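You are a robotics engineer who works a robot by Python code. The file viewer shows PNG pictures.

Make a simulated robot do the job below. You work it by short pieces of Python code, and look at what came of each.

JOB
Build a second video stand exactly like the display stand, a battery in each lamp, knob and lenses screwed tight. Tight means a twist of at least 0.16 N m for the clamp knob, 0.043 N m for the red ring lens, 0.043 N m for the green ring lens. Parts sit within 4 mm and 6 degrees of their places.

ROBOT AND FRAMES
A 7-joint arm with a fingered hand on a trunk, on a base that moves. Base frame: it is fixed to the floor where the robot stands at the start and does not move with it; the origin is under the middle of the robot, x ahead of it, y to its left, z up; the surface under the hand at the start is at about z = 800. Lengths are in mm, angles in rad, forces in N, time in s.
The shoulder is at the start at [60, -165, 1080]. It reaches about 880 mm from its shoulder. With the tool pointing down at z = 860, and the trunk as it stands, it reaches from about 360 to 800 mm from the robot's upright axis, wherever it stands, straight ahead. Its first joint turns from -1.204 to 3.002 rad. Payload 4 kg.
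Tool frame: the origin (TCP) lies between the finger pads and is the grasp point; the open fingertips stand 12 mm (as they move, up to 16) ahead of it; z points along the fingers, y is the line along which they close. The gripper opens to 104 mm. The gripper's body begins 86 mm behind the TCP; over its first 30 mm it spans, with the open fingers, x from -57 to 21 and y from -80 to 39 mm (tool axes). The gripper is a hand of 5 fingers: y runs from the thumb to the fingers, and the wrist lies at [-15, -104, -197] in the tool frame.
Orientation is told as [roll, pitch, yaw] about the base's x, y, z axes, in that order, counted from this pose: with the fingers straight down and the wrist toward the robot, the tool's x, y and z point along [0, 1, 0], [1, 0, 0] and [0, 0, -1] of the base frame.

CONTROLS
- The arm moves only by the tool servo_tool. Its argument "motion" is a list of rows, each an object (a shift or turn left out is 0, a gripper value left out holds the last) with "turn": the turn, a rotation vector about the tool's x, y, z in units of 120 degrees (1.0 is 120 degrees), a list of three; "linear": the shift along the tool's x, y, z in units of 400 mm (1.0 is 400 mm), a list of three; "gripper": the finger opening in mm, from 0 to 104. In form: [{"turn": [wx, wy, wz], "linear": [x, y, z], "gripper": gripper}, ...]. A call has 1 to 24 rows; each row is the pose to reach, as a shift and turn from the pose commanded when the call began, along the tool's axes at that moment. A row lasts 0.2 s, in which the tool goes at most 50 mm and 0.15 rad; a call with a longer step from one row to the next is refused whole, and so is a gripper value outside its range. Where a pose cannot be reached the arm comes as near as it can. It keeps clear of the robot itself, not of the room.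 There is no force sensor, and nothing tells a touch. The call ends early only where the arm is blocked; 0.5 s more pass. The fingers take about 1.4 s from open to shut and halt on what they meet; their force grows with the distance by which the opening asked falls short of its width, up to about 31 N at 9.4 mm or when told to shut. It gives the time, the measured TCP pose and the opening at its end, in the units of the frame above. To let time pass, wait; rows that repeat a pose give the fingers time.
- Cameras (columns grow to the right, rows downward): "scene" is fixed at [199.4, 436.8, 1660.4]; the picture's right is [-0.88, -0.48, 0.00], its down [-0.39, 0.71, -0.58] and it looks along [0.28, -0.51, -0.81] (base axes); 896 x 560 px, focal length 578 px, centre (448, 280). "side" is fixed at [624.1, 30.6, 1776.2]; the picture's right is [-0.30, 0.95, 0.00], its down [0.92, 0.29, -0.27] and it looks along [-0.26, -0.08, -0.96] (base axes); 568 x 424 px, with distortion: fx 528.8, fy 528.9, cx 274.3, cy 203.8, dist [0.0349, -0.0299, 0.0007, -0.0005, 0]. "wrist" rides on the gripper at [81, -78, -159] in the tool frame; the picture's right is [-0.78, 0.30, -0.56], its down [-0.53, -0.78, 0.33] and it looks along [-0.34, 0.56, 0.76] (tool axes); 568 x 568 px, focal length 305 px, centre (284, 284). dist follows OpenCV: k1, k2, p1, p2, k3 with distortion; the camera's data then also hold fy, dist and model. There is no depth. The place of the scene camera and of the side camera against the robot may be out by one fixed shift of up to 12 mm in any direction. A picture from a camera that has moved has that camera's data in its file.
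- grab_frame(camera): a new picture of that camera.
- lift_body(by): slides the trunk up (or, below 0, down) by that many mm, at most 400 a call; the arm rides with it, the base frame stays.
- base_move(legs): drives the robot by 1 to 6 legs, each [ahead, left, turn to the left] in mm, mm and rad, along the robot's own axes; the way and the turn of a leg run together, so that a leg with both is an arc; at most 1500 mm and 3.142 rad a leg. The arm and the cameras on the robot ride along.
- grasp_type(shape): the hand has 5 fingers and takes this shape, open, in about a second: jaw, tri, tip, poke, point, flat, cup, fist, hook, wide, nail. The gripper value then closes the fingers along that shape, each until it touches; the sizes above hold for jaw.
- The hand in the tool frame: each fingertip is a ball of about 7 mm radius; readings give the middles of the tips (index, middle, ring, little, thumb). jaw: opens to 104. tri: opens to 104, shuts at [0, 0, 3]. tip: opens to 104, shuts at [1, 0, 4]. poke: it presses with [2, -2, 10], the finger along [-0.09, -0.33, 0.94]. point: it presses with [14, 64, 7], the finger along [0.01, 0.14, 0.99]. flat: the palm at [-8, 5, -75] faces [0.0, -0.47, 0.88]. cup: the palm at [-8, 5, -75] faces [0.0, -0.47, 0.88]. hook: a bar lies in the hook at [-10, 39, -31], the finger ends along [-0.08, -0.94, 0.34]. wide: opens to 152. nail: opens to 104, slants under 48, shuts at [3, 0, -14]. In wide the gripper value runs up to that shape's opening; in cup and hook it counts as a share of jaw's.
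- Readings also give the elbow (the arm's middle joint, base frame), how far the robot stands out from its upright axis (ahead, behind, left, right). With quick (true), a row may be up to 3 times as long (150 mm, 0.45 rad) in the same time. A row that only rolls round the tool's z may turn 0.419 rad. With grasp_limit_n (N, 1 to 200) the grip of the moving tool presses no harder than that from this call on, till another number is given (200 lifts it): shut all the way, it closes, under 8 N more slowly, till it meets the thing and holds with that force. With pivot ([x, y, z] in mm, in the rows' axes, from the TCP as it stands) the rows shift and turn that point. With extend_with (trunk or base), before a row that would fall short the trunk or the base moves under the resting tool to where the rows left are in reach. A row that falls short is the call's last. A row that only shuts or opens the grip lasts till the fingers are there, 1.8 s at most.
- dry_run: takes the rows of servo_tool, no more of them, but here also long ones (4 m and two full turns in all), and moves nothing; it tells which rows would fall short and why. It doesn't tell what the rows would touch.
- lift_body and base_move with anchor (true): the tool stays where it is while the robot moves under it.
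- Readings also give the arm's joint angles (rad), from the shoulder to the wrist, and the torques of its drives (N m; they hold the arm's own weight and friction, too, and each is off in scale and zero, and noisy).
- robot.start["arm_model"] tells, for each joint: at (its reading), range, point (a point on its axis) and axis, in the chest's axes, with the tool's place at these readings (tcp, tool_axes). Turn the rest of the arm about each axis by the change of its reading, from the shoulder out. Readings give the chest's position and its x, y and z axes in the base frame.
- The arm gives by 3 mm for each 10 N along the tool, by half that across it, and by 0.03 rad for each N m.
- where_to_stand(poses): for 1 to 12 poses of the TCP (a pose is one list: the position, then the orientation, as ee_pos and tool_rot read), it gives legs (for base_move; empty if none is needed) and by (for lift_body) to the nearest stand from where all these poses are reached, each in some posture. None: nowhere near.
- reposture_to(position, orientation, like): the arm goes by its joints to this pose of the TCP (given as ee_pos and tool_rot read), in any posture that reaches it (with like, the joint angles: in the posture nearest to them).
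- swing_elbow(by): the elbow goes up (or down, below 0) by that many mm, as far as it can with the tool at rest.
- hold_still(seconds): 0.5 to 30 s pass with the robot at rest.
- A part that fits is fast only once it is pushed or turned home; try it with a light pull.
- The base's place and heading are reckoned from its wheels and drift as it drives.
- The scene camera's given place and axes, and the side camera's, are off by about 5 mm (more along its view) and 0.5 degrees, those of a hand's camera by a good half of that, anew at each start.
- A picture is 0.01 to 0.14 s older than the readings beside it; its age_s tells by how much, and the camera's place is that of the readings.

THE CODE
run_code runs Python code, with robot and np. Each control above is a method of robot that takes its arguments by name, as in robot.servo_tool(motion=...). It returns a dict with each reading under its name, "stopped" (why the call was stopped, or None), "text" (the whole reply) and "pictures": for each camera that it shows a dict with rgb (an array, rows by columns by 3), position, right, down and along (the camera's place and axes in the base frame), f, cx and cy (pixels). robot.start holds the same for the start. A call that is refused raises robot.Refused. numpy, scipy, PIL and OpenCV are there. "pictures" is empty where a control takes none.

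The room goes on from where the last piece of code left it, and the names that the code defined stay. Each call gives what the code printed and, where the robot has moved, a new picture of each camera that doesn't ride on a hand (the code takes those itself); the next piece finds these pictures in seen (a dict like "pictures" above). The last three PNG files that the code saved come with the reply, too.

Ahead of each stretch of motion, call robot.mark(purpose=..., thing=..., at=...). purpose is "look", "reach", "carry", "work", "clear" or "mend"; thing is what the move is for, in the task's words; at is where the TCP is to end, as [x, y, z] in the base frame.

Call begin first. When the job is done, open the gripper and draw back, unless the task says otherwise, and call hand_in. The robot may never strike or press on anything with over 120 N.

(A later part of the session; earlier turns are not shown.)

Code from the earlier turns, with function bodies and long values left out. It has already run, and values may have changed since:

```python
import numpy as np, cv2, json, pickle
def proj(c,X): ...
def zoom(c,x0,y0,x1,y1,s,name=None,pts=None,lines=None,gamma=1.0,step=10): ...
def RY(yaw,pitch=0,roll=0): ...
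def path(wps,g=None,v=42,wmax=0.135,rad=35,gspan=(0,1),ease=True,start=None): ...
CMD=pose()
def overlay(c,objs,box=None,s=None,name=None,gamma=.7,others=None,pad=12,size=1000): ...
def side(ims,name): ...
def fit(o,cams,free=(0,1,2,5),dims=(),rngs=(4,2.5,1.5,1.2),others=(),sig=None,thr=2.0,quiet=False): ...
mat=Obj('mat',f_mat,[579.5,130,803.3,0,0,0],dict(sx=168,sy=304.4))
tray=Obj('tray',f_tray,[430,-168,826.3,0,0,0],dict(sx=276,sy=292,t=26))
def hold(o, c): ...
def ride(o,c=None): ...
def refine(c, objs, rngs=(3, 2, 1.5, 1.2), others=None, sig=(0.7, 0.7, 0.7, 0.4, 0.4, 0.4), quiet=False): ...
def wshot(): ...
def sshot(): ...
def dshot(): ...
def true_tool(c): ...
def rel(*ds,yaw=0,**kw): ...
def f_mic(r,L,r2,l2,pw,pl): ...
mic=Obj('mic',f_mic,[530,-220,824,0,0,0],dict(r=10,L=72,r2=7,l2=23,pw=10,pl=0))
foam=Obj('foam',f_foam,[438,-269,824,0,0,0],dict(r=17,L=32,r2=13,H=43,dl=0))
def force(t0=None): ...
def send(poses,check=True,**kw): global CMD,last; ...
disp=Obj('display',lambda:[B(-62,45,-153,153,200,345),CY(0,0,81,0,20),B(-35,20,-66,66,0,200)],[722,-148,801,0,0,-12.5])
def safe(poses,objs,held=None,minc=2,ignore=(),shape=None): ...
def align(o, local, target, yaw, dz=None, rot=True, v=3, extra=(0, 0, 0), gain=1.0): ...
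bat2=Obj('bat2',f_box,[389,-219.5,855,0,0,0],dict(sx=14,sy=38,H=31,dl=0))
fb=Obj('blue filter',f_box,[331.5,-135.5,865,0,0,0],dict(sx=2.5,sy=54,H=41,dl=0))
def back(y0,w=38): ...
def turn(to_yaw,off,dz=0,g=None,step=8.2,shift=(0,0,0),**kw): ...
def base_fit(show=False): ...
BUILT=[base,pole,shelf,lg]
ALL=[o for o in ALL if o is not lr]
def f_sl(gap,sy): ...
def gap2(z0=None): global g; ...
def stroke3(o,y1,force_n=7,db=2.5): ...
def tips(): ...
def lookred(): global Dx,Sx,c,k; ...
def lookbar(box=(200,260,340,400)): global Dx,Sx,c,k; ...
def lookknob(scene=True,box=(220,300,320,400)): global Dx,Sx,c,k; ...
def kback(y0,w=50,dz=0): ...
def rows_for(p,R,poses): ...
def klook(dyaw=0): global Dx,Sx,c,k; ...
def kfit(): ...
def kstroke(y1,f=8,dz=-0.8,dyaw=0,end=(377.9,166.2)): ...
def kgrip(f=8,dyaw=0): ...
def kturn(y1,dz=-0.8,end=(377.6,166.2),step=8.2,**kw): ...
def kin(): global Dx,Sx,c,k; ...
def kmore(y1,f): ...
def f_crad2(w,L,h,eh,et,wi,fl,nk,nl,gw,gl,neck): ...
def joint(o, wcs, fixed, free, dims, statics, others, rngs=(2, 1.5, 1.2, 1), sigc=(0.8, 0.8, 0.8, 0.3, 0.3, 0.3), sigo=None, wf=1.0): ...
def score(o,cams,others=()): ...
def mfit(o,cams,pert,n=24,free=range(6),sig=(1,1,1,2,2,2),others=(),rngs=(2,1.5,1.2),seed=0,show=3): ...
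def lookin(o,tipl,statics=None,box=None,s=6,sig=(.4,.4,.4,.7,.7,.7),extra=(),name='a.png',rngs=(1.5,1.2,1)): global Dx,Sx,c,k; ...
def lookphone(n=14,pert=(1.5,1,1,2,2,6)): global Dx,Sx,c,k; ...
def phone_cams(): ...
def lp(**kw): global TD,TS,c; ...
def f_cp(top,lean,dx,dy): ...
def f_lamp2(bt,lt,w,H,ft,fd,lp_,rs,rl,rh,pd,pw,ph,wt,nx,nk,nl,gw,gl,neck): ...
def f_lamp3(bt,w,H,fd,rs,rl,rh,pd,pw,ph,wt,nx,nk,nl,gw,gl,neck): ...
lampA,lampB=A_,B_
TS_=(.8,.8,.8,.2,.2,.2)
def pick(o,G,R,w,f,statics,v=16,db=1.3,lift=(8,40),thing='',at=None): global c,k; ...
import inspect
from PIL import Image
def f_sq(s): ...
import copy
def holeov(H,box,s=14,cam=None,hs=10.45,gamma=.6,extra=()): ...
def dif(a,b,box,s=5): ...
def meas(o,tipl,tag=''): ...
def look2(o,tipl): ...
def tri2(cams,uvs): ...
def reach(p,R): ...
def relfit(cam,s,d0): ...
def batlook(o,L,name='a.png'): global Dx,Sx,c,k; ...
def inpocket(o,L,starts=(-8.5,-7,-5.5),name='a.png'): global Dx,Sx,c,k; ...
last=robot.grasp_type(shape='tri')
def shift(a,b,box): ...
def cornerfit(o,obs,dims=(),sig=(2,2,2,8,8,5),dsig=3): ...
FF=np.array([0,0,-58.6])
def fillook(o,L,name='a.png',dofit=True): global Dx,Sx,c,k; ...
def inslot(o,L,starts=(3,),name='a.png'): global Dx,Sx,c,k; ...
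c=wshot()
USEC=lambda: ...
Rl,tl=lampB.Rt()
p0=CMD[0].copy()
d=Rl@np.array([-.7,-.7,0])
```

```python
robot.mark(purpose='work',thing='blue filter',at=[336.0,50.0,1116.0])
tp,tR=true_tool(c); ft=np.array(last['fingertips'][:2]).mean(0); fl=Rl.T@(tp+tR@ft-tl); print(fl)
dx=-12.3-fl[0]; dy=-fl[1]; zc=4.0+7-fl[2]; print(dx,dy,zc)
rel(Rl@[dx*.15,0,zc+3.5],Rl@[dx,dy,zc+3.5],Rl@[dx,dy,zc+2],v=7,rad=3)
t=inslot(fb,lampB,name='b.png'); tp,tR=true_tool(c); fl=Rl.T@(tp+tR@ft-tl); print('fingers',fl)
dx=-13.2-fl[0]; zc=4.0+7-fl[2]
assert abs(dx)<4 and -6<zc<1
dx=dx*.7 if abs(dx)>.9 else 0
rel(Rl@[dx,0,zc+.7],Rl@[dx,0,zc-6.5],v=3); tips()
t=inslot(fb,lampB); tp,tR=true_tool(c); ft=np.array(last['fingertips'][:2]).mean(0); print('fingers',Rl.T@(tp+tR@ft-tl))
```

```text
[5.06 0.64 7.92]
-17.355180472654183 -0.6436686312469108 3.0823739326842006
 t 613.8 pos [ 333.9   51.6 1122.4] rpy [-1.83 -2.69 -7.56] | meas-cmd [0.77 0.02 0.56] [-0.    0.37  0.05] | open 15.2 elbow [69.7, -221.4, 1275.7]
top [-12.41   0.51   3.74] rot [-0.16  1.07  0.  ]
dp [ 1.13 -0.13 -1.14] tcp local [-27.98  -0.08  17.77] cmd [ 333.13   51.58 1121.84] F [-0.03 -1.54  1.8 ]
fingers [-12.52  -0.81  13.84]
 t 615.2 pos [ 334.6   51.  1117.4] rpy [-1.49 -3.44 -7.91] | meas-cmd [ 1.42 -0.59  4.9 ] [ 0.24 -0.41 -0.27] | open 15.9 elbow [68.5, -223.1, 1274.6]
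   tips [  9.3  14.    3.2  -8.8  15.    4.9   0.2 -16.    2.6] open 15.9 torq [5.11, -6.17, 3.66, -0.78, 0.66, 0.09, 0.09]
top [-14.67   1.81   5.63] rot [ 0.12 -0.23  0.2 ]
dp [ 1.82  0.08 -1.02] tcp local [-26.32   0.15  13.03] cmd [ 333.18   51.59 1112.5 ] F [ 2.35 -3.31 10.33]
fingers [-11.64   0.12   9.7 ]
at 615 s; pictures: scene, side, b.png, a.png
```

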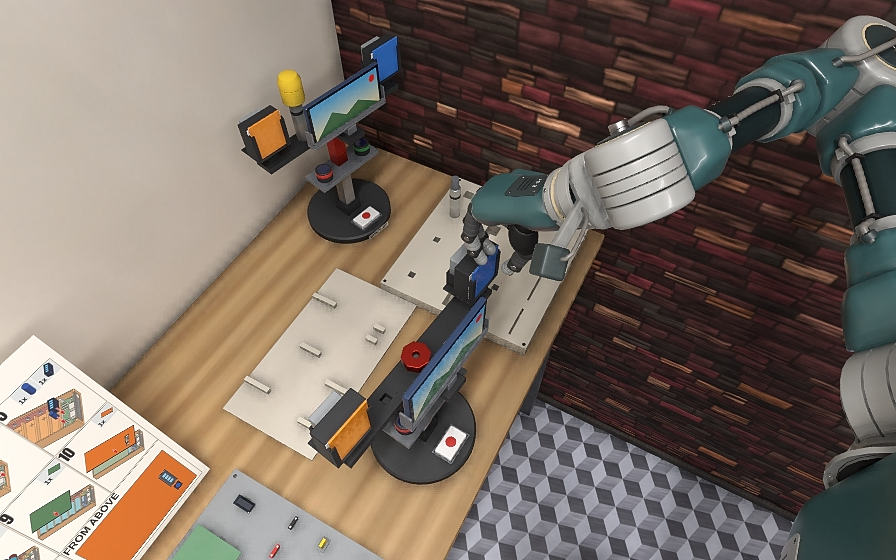

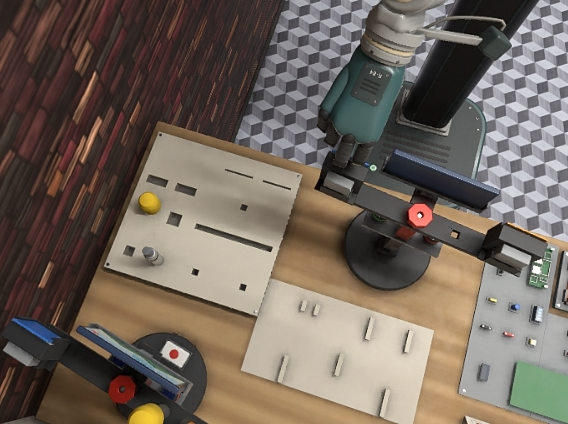

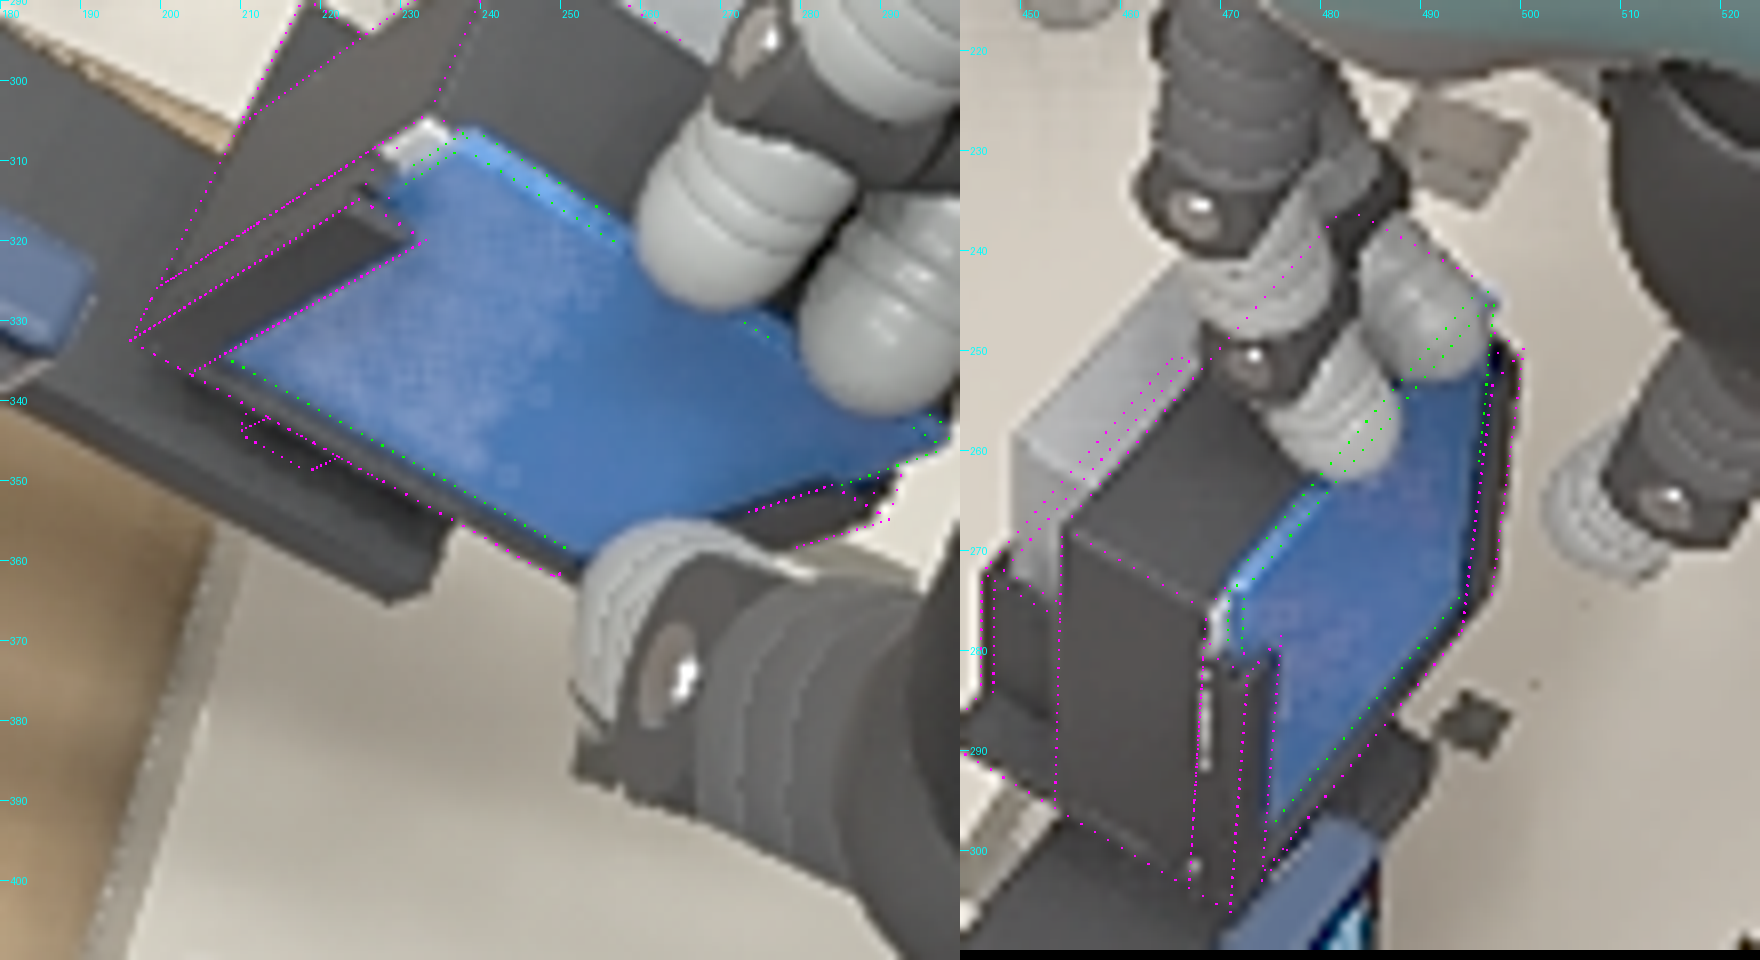

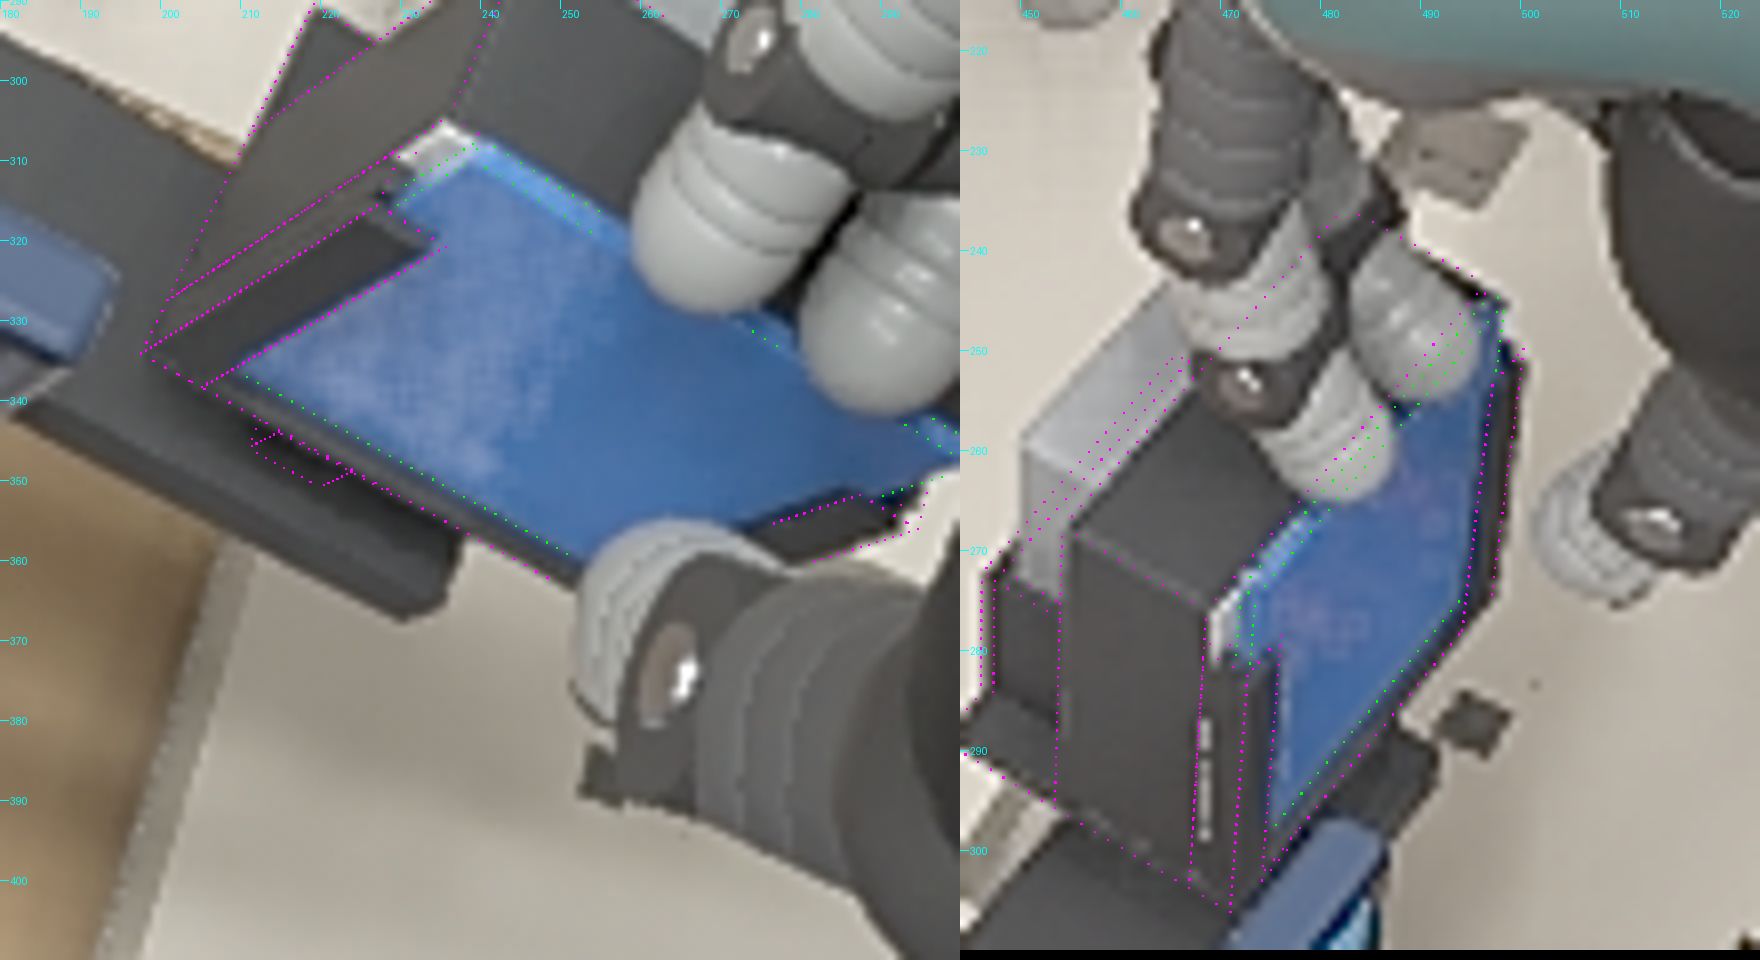

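```python
fb.set(lampB.Rt()[0],lampB.w([-12.9,0,4.0])); BUILT.append(fb)
Rg=RY(0)
ps=path([(CMD[0]+[2,-2,40],CMD[1]),(np.array([420,-70,1145.]),RY(-4,-1)),(np.array([520,-208,1030.]),Rg),(np.array([528,-220.5,985.]),Rg),(np.array([528,-220.5,946.]),Rg)],g=34,gspan=(.15,.6),v=38,rad=25)
safe(ps[2:],ALL+BUILT+[disp],minc=9)
robot.mark(purpose='reach',thing='microphone',at=[530.5,-221.0,910.0])
send(ps); tips()
c=wshot(); Sx=sshot(); Sx['cam']='scene'; Dx=dshot(); Dx['cam']='side'
k=refine(c,[tray,mic],others=ALL,sig=TS_); print(true_tool(c)[0],CMD[0])
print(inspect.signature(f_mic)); print(mic.prims()[:1] if False else '')
f2=copy.deepcopy(fb); f2.dims.update(sx=2.2,sy=54,H=58); f2.set(lampB.Rt()[0],lampB.w([-12.4,0,3])); fit(f2,[Sx],free=[2],rngs=(2,1.5,1.2,1),sig=[3],others=[lampB,bat2,f2],quiet=True); print('blue as measured on the display',f2.pose[2]-lampB.pose[2])
Image.fromarray(c['rgb']).resize((1136,1136),Image.LANCZOS).save('b.png')
side([overlay(k,[mic,tray],(180,290,320,420),7),zoom(c,180,290,320,420,7,gamma=.8)],'a.png')
```

```text
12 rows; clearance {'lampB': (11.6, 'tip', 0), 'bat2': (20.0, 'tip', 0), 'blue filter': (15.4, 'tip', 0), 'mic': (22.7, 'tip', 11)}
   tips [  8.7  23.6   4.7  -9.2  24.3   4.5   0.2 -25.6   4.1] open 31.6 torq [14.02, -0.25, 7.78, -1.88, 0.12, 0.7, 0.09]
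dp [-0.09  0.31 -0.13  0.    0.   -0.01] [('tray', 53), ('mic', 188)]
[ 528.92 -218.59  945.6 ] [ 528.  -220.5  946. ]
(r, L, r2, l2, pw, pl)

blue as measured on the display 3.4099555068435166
at 618 s; pictures: scene, side, b.png, a.png
```

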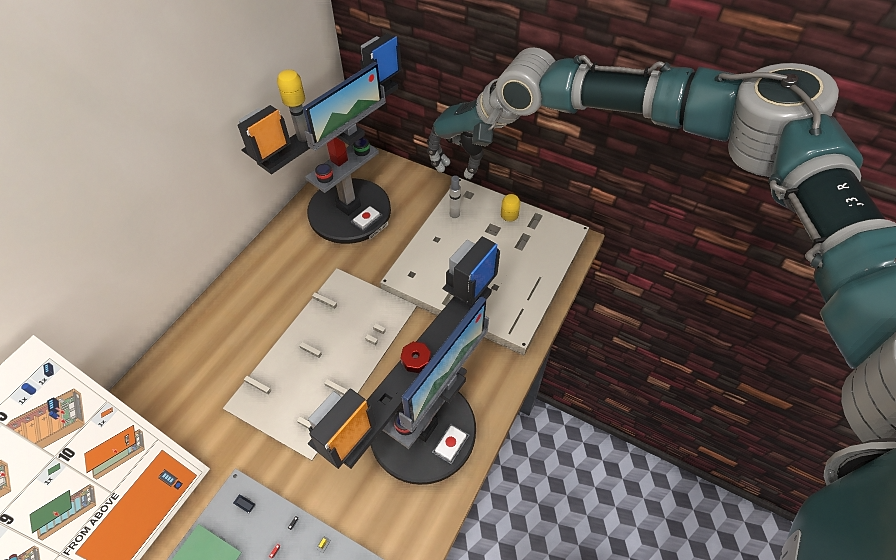

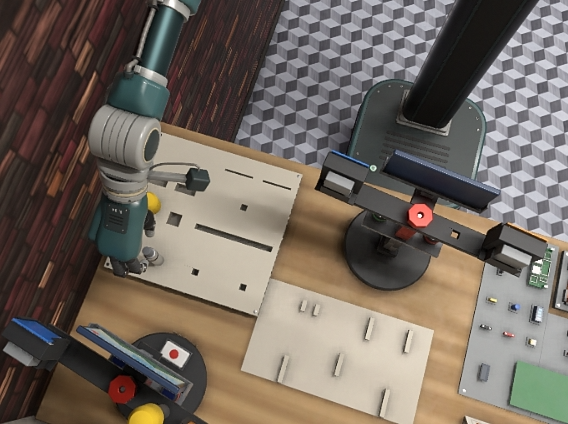

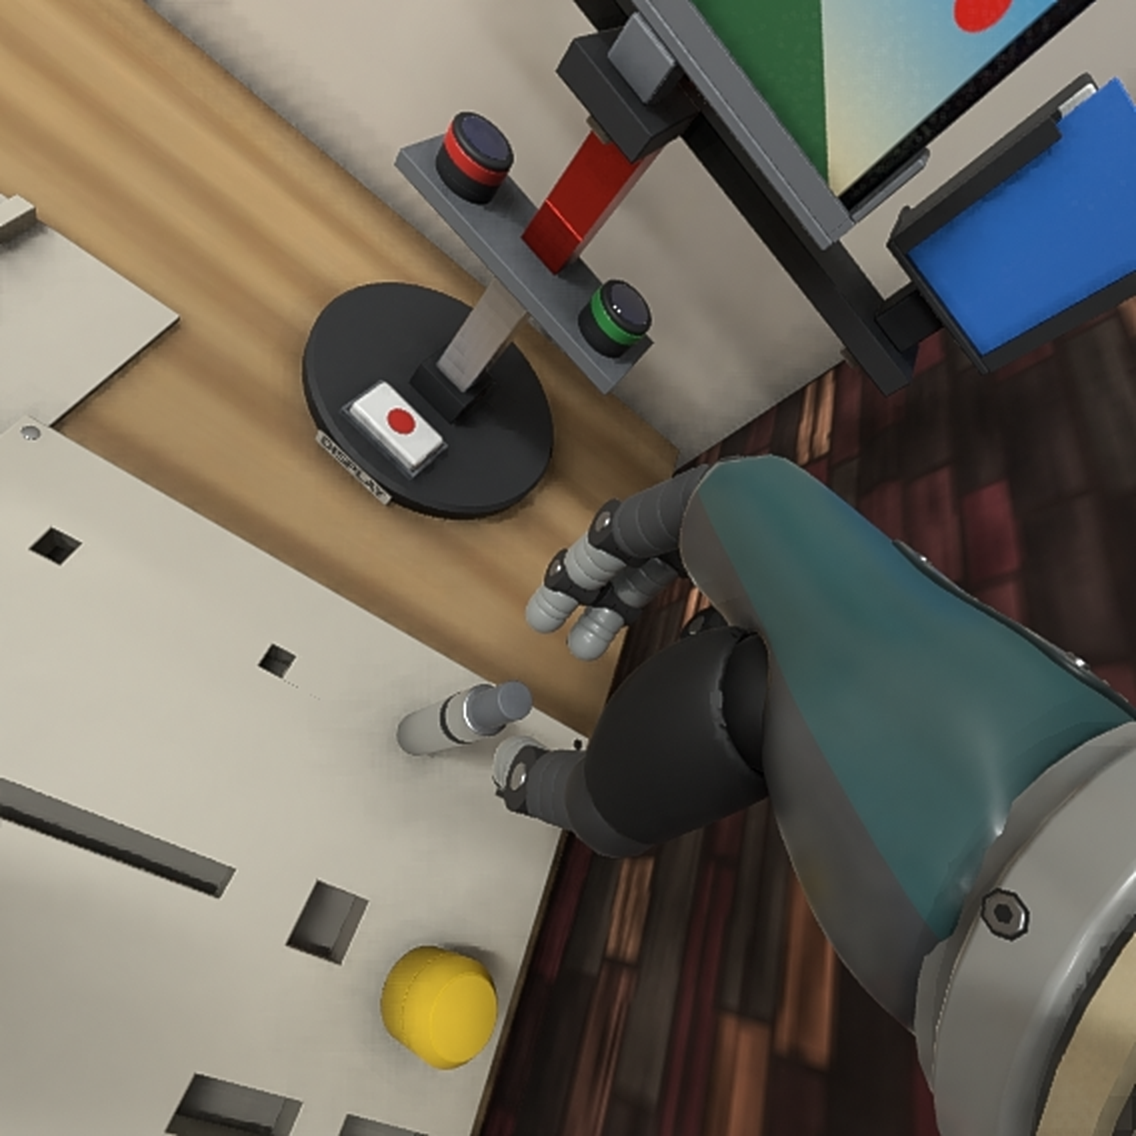

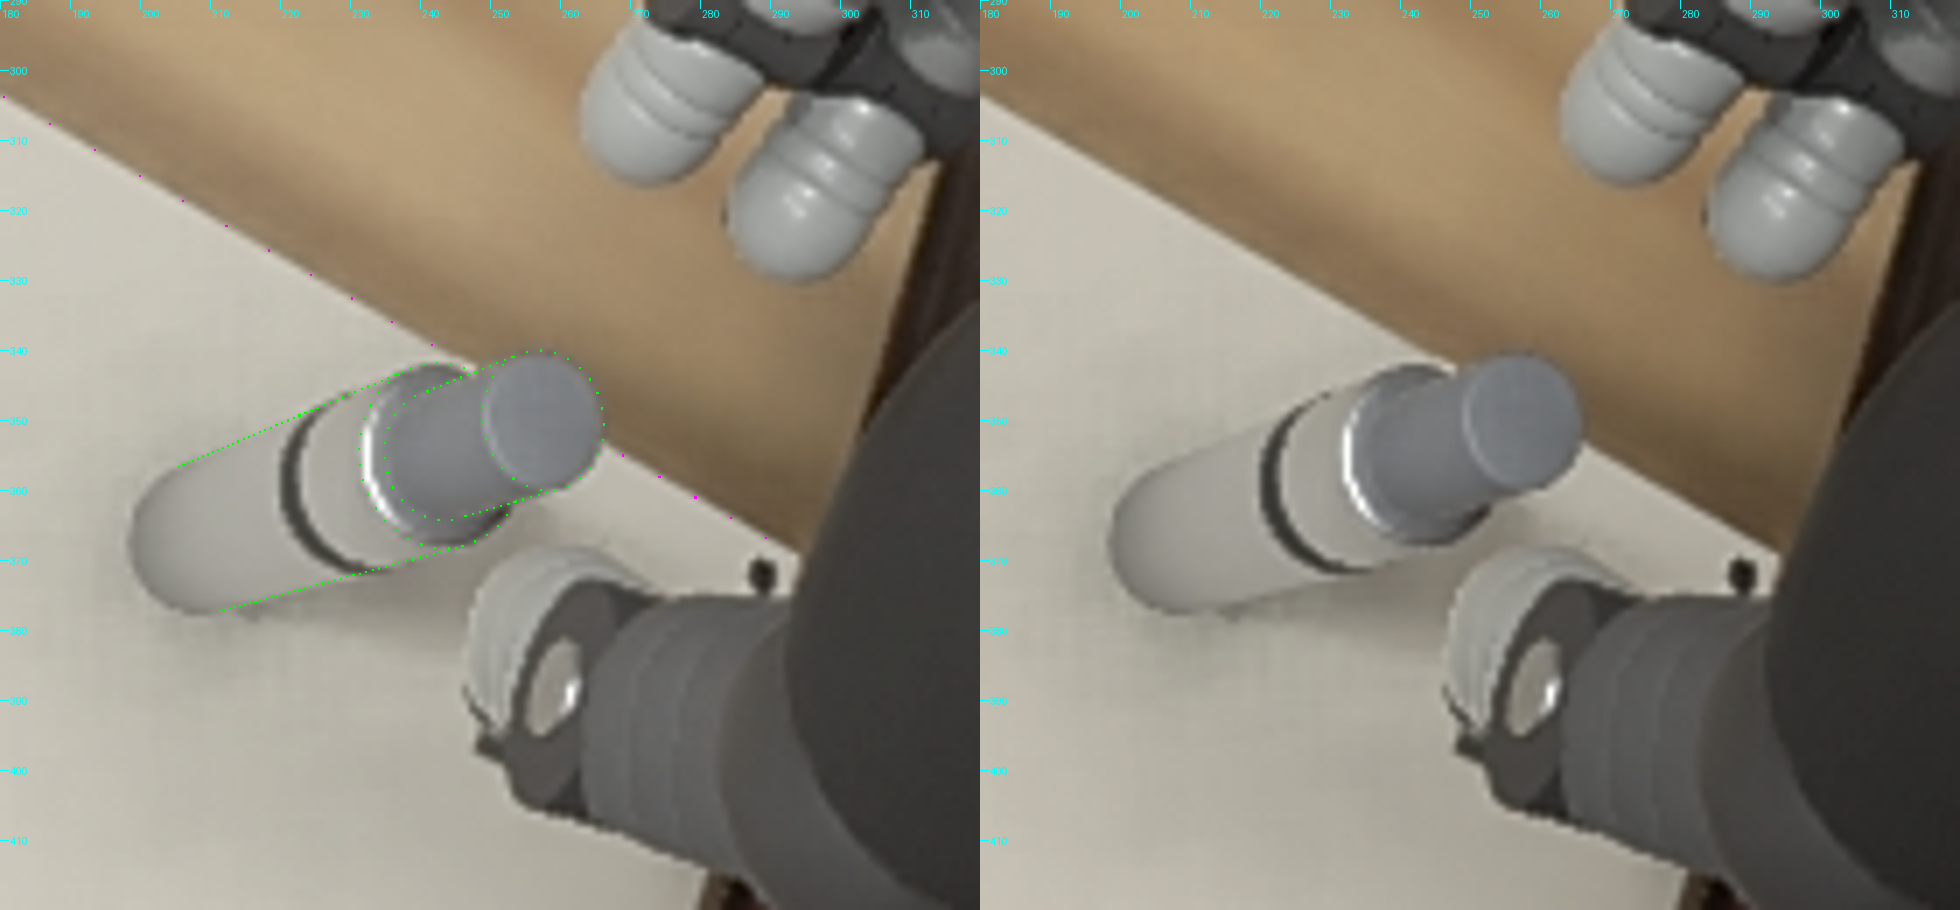

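```python
import inspect
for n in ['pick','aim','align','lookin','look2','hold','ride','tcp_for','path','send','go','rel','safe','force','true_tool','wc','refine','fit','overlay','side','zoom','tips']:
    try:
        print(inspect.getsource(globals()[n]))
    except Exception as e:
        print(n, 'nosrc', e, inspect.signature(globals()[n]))
print(CMD)
print({k_:v for k_,v in last.items() if k_ not in('text','pictures')})
print(mic.__dict__)
print(foam.__dict__)
```

```text
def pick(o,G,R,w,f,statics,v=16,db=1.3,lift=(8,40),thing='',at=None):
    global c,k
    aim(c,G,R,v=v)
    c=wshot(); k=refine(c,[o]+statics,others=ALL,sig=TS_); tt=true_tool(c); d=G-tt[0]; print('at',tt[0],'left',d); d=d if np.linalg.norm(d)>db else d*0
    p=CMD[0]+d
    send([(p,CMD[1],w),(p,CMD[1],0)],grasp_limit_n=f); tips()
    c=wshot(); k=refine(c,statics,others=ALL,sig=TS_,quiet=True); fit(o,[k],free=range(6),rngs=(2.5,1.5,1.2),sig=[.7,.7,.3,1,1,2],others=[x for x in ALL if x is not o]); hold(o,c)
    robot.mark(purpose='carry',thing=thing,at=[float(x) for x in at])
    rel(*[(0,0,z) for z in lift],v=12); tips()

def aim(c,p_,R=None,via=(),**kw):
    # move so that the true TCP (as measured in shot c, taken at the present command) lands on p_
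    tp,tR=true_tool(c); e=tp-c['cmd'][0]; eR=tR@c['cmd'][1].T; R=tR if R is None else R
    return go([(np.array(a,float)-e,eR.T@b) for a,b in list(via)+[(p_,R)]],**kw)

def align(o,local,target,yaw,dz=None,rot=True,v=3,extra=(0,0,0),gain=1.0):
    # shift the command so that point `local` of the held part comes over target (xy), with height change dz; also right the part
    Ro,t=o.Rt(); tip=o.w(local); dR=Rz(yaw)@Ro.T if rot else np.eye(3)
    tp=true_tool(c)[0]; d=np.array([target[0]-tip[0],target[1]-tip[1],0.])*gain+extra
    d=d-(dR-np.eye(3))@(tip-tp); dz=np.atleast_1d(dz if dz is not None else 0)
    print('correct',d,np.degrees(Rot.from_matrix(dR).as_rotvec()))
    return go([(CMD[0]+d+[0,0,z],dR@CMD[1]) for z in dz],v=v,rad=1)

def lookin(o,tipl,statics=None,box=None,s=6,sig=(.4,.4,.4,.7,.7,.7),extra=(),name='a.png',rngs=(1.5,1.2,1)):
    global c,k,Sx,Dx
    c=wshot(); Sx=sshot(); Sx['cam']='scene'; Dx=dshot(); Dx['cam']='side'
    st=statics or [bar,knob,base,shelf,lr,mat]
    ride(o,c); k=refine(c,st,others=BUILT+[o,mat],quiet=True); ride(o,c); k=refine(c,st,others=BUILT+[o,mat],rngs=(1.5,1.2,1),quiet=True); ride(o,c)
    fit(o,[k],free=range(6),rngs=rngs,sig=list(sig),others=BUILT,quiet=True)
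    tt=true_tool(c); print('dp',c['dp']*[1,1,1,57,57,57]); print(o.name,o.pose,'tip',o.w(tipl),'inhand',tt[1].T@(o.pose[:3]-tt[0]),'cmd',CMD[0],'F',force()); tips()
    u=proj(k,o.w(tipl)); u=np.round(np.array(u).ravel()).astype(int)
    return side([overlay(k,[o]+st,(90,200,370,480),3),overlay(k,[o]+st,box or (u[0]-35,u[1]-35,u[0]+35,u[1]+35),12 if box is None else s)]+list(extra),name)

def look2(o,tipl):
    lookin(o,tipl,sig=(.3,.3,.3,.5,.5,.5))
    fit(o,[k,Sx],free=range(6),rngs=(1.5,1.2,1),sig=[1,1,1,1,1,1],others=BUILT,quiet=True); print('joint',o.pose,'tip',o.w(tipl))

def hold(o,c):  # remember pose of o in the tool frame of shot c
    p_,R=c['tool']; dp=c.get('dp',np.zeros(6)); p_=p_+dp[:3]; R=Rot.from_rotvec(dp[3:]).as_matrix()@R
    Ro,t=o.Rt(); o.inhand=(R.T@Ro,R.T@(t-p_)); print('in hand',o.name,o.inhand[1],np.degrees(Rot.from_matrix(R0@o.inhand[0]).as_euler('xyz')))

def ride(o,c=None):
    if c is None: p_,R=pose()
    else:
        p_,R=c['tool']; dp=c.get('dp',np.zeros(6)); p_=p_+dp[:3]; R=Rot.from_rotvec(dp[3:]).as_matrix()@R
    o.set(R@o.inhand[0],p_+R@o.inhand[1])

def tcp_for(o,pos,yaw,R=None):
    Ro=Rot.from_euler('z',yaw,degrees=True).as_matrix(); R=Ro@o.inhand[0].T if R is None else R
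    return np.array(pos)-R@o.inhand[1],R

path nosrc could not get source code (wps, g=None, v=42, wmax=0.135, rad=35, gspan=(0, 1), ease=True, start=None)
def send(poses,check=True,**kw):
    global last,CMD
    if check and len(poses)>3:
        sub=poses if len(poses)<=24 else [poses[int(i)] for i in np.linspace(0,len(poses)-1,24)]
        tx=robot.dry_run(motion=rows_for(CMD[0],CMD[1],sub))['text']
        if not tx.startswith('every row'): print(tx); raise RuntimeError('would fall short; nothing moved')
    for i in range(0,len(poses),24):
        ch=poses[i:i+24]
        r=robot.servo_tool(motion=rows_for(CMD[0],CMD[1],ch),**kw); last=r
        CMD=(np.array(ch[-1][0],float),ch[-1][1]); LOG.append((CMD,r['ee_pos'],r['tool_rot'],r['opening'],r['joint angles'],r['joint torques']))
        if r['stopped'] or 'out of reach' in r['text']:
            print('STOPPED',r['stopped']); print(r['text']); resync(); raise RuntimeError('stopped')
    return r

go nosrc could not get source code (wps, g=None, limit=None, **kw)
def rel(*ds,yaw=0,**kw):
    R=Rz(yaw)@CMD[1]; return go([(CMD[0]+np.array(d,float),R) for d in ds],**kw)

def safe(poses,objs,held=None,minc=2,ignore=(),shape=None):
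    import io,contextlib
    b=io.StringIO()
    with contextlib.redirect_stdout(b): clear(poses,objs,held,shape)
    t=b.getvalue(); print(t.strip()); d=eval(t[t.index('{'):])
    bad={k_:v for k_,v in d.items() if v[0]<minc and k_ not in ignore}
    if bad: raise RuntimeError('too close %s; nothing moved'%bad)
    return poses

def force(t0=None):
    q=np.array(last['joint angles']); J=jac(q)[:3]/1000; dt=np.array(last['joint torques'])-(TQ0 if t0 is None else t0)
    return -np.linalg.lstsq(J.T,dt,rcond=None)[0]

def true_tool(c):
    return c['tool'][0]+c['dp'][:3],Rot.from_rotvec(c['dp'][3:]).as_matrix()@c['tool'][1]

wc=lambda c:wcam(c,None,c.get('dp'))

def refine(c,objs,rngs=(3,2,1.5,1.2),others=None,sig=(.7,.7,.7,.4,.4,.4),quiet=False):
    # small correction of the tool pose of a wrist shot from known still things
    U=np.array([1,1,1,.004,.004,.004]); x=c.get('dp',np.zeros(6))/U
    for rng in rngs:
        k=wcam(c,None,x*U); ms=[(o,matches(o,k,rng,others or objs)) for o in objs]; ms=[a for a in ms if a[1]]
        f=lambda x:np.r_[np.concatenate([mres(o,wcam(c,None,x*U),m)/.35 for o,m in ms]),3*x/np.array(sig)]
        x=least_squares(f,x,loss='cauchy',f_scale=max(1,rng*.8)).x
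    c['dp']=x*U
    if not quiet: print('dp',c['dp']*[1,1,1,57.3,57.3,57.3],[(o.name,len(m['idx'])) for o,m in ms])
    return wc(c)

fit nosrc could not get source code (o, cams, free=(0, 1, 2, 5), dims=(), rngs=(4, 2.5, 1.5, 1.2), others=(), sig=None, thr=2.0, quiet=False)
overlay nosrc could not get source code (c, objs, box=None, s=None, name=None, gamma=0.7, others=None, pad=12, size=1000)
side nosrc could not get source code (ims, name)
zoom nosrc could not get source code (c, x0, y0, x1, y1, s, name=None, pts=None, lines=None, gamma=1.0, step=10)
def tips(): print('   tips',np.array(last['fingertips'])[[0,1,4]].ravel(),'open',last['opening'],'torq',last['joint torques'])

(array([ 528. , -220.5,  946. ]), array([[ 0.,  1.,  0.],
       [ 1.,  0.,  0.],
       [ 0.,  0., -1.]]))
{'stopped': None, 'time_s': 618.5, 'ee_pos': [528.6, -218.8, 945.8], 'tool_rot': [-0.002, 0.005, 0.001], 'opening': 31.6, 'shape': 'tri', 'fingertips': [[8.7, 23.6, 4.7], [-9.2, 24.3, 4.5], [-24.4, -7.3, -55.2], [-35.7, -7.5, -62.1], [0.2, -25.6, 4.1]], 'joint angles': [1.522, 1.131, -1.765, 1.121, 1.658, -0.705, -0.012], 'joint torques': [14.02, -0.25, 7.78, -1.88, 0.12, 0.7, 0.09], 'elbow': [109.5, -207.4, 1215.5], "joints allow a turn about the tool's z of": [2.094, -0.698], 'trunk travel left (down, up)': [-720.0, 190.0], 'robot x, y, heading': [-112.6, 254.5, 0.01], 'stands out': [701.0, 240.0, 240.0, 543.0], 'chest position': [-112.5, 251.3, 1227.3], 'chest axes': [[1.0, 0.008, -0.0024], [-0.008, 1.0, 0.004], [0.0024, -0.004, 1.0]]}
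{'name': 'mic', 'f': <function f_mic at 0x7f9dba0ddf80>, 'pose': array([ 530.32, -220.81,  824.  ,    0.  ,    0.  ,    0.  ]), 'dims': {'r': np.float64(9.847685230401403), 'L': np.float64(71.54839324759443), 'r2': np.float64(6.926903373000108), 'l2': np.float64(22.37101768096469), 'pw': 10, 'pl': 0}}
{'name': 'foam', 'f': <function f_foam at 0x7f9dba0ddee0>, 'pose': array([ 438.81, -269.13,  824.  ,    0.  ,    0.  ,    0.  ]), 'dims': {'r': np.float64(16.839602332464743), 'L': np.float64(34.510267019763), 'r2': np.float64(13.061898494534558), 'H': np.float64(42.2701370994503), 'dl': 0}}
at 618 s; pictures: none, as the robot has not moved
```

```python
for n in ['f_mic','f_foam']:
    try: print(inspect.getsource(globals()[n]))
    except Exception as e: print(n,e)
print([ (o.name,np.round(o.pose,1)) for o in disp])
print([ (o.name,np.round(o.pose,1)) for o in BUILT])
Sx=sshot(); Sx['cam']='scene'; Dx=dshot(); Dx['cam']='side'
from PIL import Image
Image.fromarray(c['rgb']).resize((1136,1136),Image.LANCZOS).save('a.png')
Image.fromarray(Sx['rgb']).resize((1792,1120),Image.LANCZOS).save('b.png')
Image.fromarray(Dx['rgb']).resize((1136,848),Image.LANCZOS).save('c.png')
```

```text
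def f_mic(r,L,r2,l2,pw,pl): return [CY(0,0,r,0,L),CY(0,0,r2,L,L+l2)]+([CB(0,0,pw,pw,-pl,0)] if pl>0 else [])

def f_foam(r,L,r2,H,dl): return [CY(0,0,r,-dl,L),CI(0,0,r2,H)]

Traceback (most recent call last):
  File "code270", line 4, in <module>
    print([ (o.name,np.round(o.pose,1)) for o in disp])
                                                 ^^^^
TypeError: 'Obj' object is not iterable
at 618 s; pictures: none, as the robot has not moved
```

```python
print(disp.name,disp.pose,disp.dims)
print([ (o.name,np.round(o.pose,1).tolist()) for o in BUILT])
Sx=sshot(); Sx['cam']='scene'; Dx=dshot(); Dx['cam']='side'
from PIL import Image
Image.fromarray(c['rgb']).resize((1136,1136),Image.LANCZOS).save('a.png')
Image.fromarray(Sx['rgb']).resize((1792,1120),Image.LANCZOS).save('b.png')
Image.fromarray(Dx['rgb']).resize((1136,848),Image.LANCZOS).save('c.png')
```

```text
display [ 722.  -148.   801.     0.     0.   -12.5] {}
[('base', [378.5, 168.0, 836.3, 0.0, 0.0, -4.5]), ('pole', [378.7, 167.6, 836.3, 0.0, 0.0, -4.5]), ('shelf', [378.4, 167.6, 934.8, 0.2, -0.6, -6.9]), ('green lens', [361.1, 125.4, 934.5, 0.2, -0.6, -6.9]), ('red lens', [371.7, 212.7, 934.8, 0.2, -0.6, -6.9]), ('red', [378.0, 167.9, 953.6, 0.0, 0.0, -6.2]), ('bar', [378.3, 167.6, 1024.3, 0.0, 0.0, -6.8]), ('knob', [378.2, 167.6, 1030.3, 0.0, 0.0, 17.0]), ('cradle', [334.6, 172.8, 1038.8, 0.0, 0.0, -6.1]), ('phone', [333.9, 173.8, 1112.3, 0.0, 0.0, -6.1]), ('lampA', [392.4, 288.8, 1103.2, 0.0, -0.3, -8.2]), ('lampB', [363.5, 47.0, 1103.3, 0.1, -0.3, -7.1]), ('bat2', [381.7, 44.7, 1095.9, 0.1, -0.5, -7.2]), ('bat1', [410.5, 286.2, 1096.1, -0.0, -0.3, -8.2]), ('orange filter', [379.6, 290.6, 1107.3, -0.0, -0.3, -8.2]), ('blue filter', [350.7, 48.6, 1107.2, 0.1, -0.3, -7.1])]
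at 618 s; pictures: a.png, b.png, c.png
```

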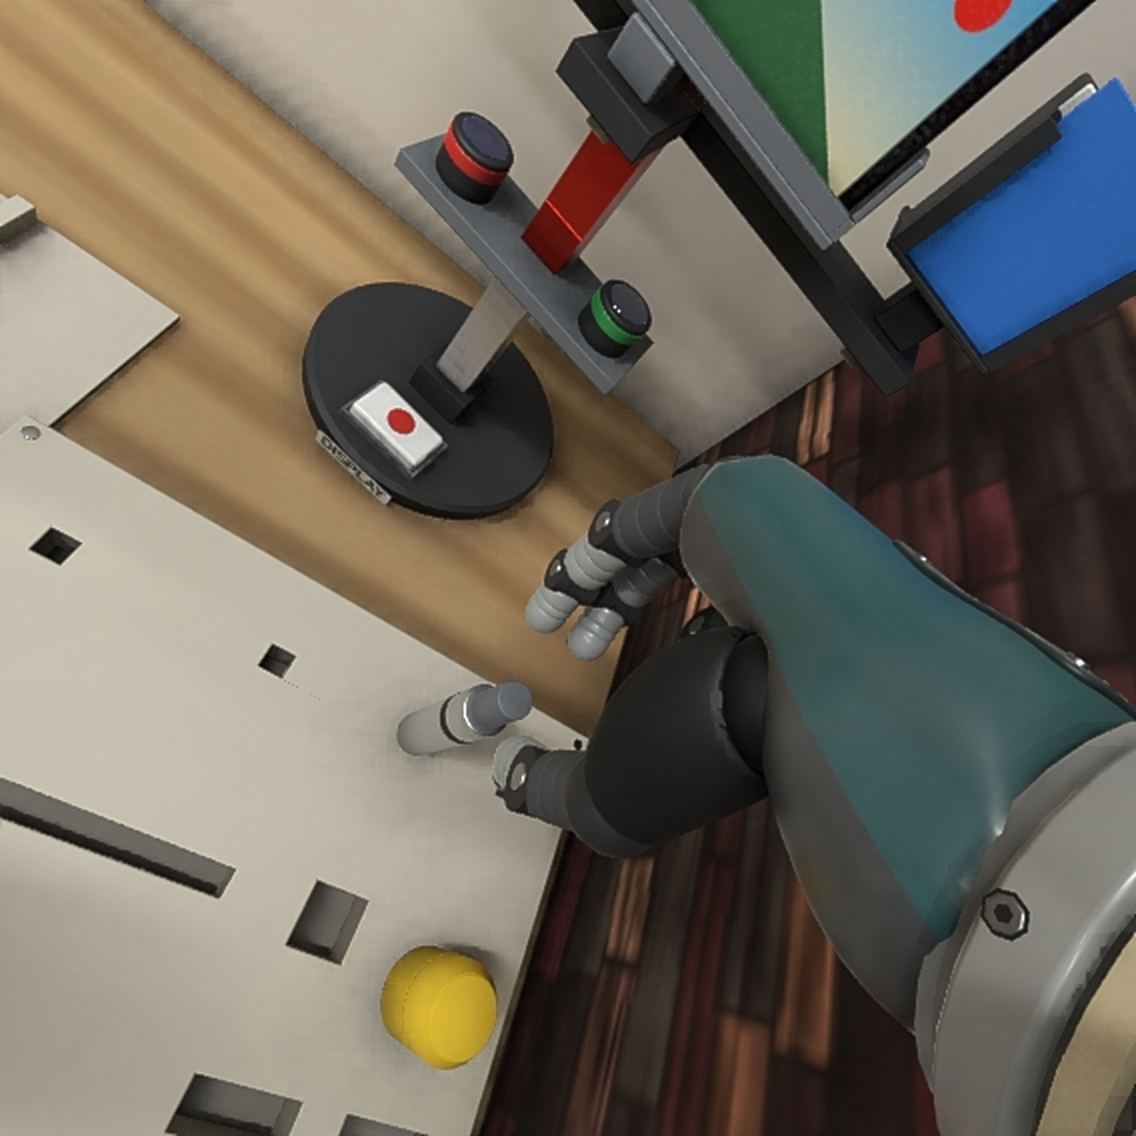

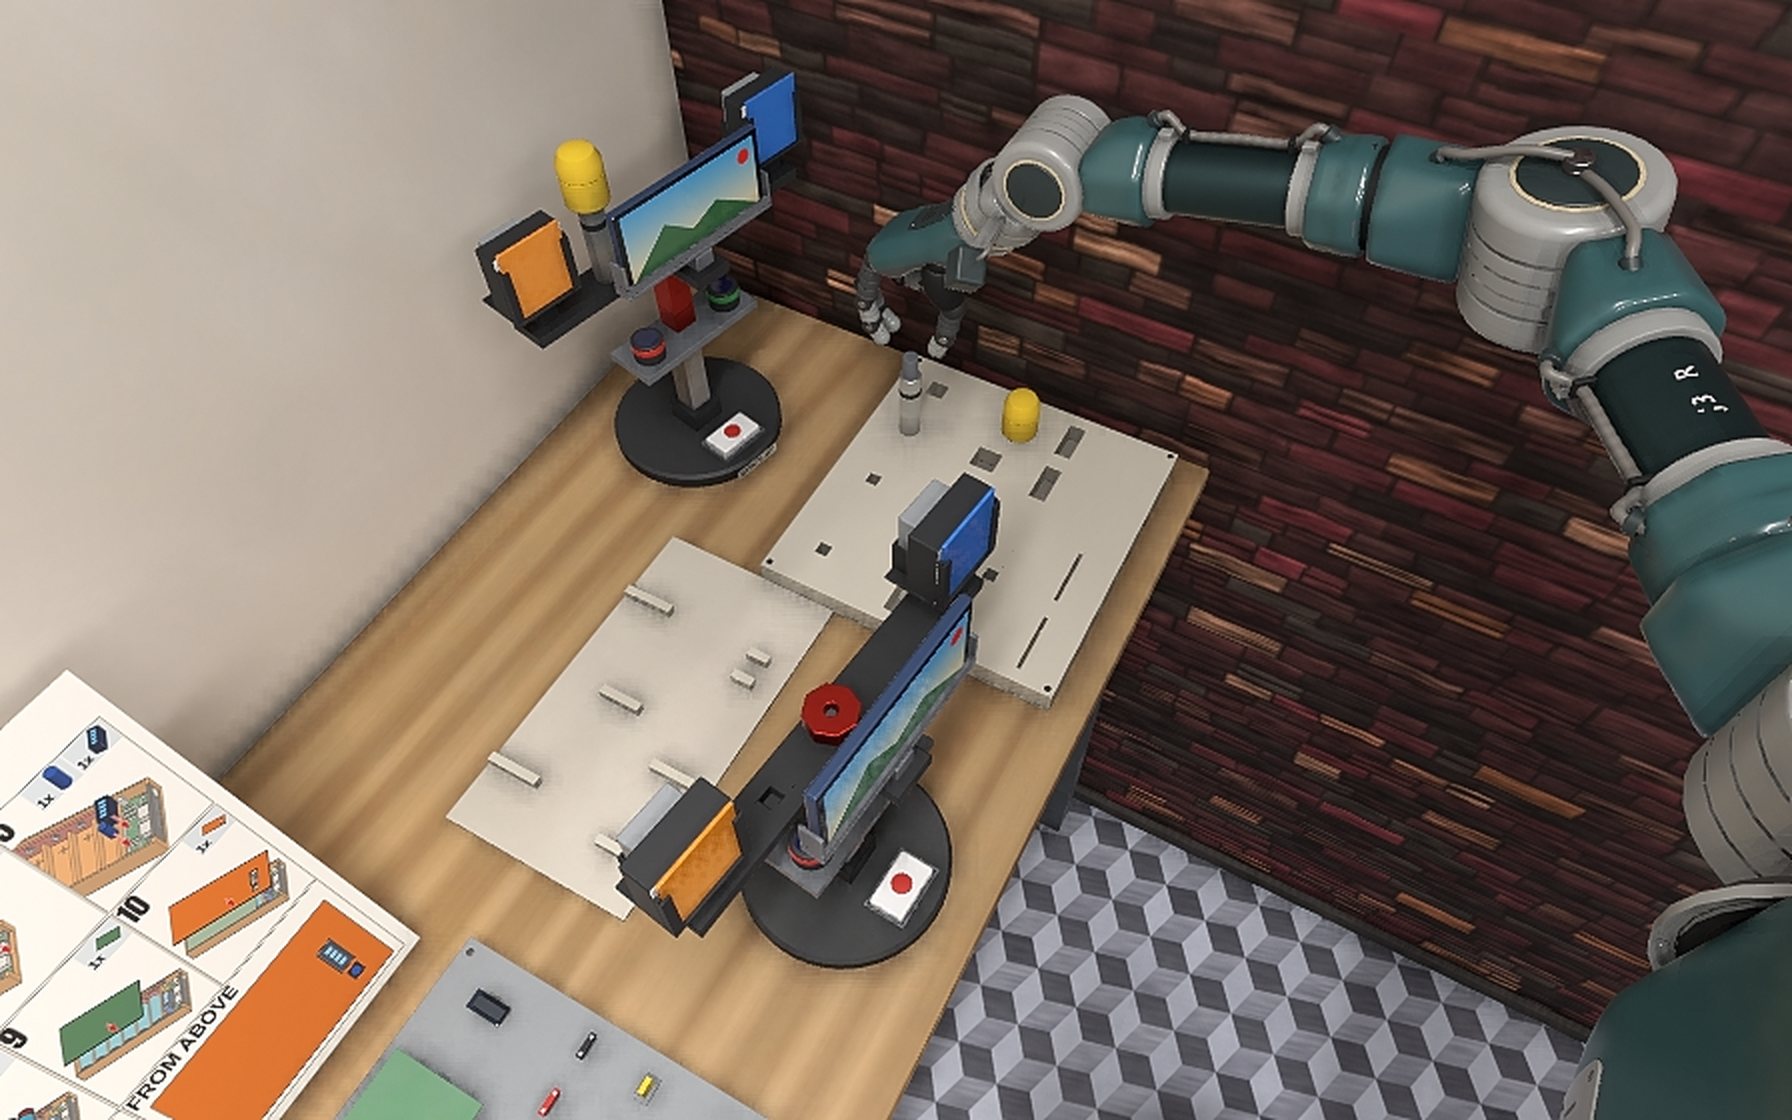

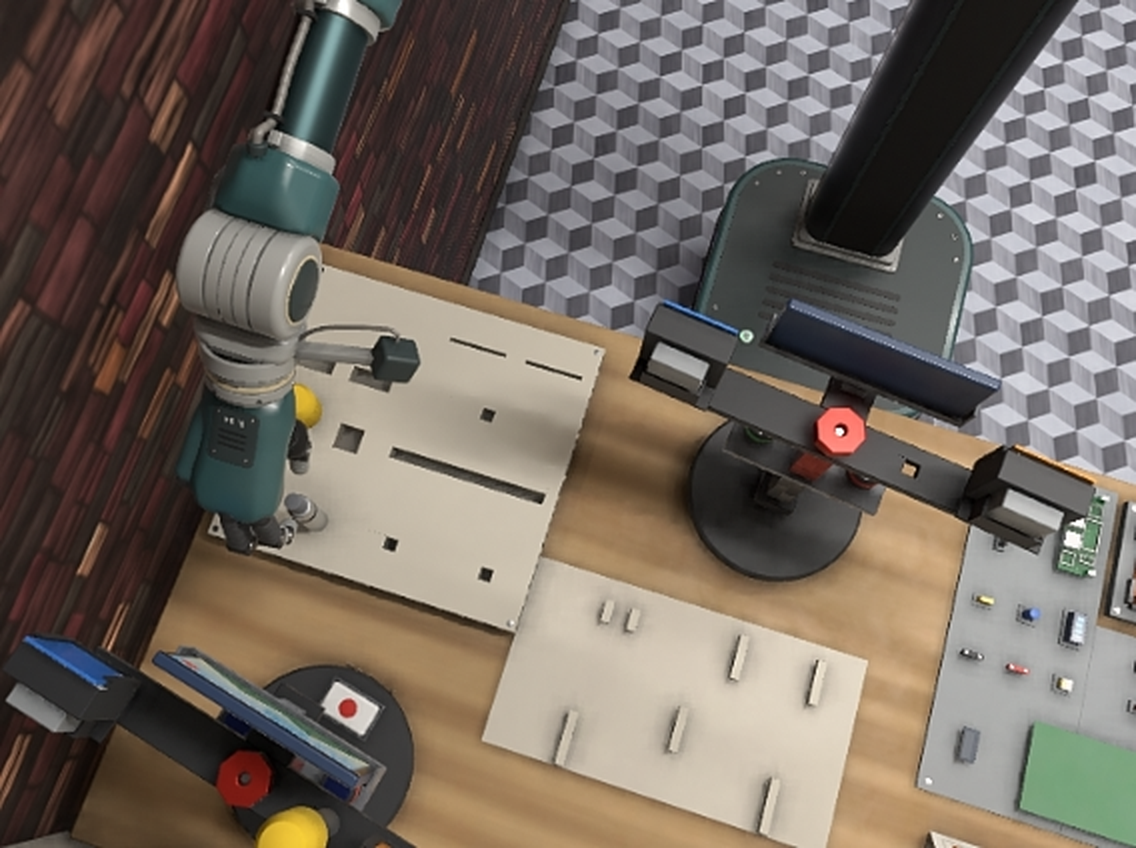

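```python
print(tray.pose,tray.dims)
G=np.array([530.5,-220.8,909.7])
robot.mark(purpose='reach',thing='microphone',at=G.tolist())
pick(mic,G,RY(0),32,11,[tray,mat],lift=(8,42),thing='microphone',at=(385.2,225.2,1110))
c=wshot(); k=refine(c,[tray,mat],others=ALL,sig=TS_); ride(mic,c); print(mic.pose)
u=np.round(np.array(proj(k,mic.w((0,0,30)))).ravel()).astype(int); print(u)
Sx=sshot(); Sx['cam']='scene'
us=np.round(np.array(proj(Sx,mic.w((0,0,30)))).ravel()).astype(int)
side([zoom(k,u[0]-60,u[1]-50,u[0]+60,u[1]+50,8),zoom(Sx,us[0]-30,us[1]-40,us[0]+30,us[1]+40,10)],'a.png')
```

```text
[ 432.79 -165.85  824.03    0.      0.     -0.  ] {'sx': np.float64(275.0457881873147), 'sy': np.float64(290.3766069303083), 't': np.float64(22.447340632964373)}
 t 620.3 pos [ 530.2 -223.7  909.9] rpy [ 0.11 -0.06 -0.11] | meas-cmd [ 0.62 -0.99 -0.2 ] [-0.    0.2  -0.09] | open 31.6 elbow [116.9, -199.4, 1197.5]
dp [-0.94  1.01 -0.36  0.    0.    0.  ] [('mic', 205), ('tray', 46), ('mat', 24)]
at [ 530.08 -222.33  909.47] left [0.42 1.53 0.23]
   tips [ 11.1   6.4   5.1  -9.2  10.2   3.9  -0.4 -11.    2.9] open 4.3 torq [14.14, 1.35, 7.53, -1.32, -0.01, 0.72, 0.19]
mic [ 529.8  -221.37  824.03    0.84    0.44    0.  ] {'r': 9.85, 'L': 71.55, 'r2': 6.93, 'l2': 22.37, 'pw': 10.0, 'pl': 0.0} sd [0.17 0.17 0.31 0.15 0.16 2.  ] [('wr', 125, 0.21)]
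in hand mic [-0.15 -0.27 86.25] [ 0.61  0.54 -0.  ]
 t 623.4 pos [ 530.2 -222.7  951.1] rpy [ 0.11 -0.06 -0.11] | meas-cmd [ 0.2  -1.52 -1.23] [-0.    0.2  -0.09] | open 1.5 elbow [107.6, -208.0, 1211.9]
   tips [  8.    5.4   5.1  -9.2  10.2   3.9  -0.4 -11.    2.9] open 1.5 torq [14.11, -0.59, 8.09, -1.68, 0.14, 0.7, 0.13]
dp [-0.45  1.46  0.43  0.    0.   -0.  ] [('tray', 51), ('mat', 26)]
[ 530.71 -220.68  865.1     0.7     0.44   -0.07]
[237 357]
at 623 s; pictures: scene, side, a.png
```

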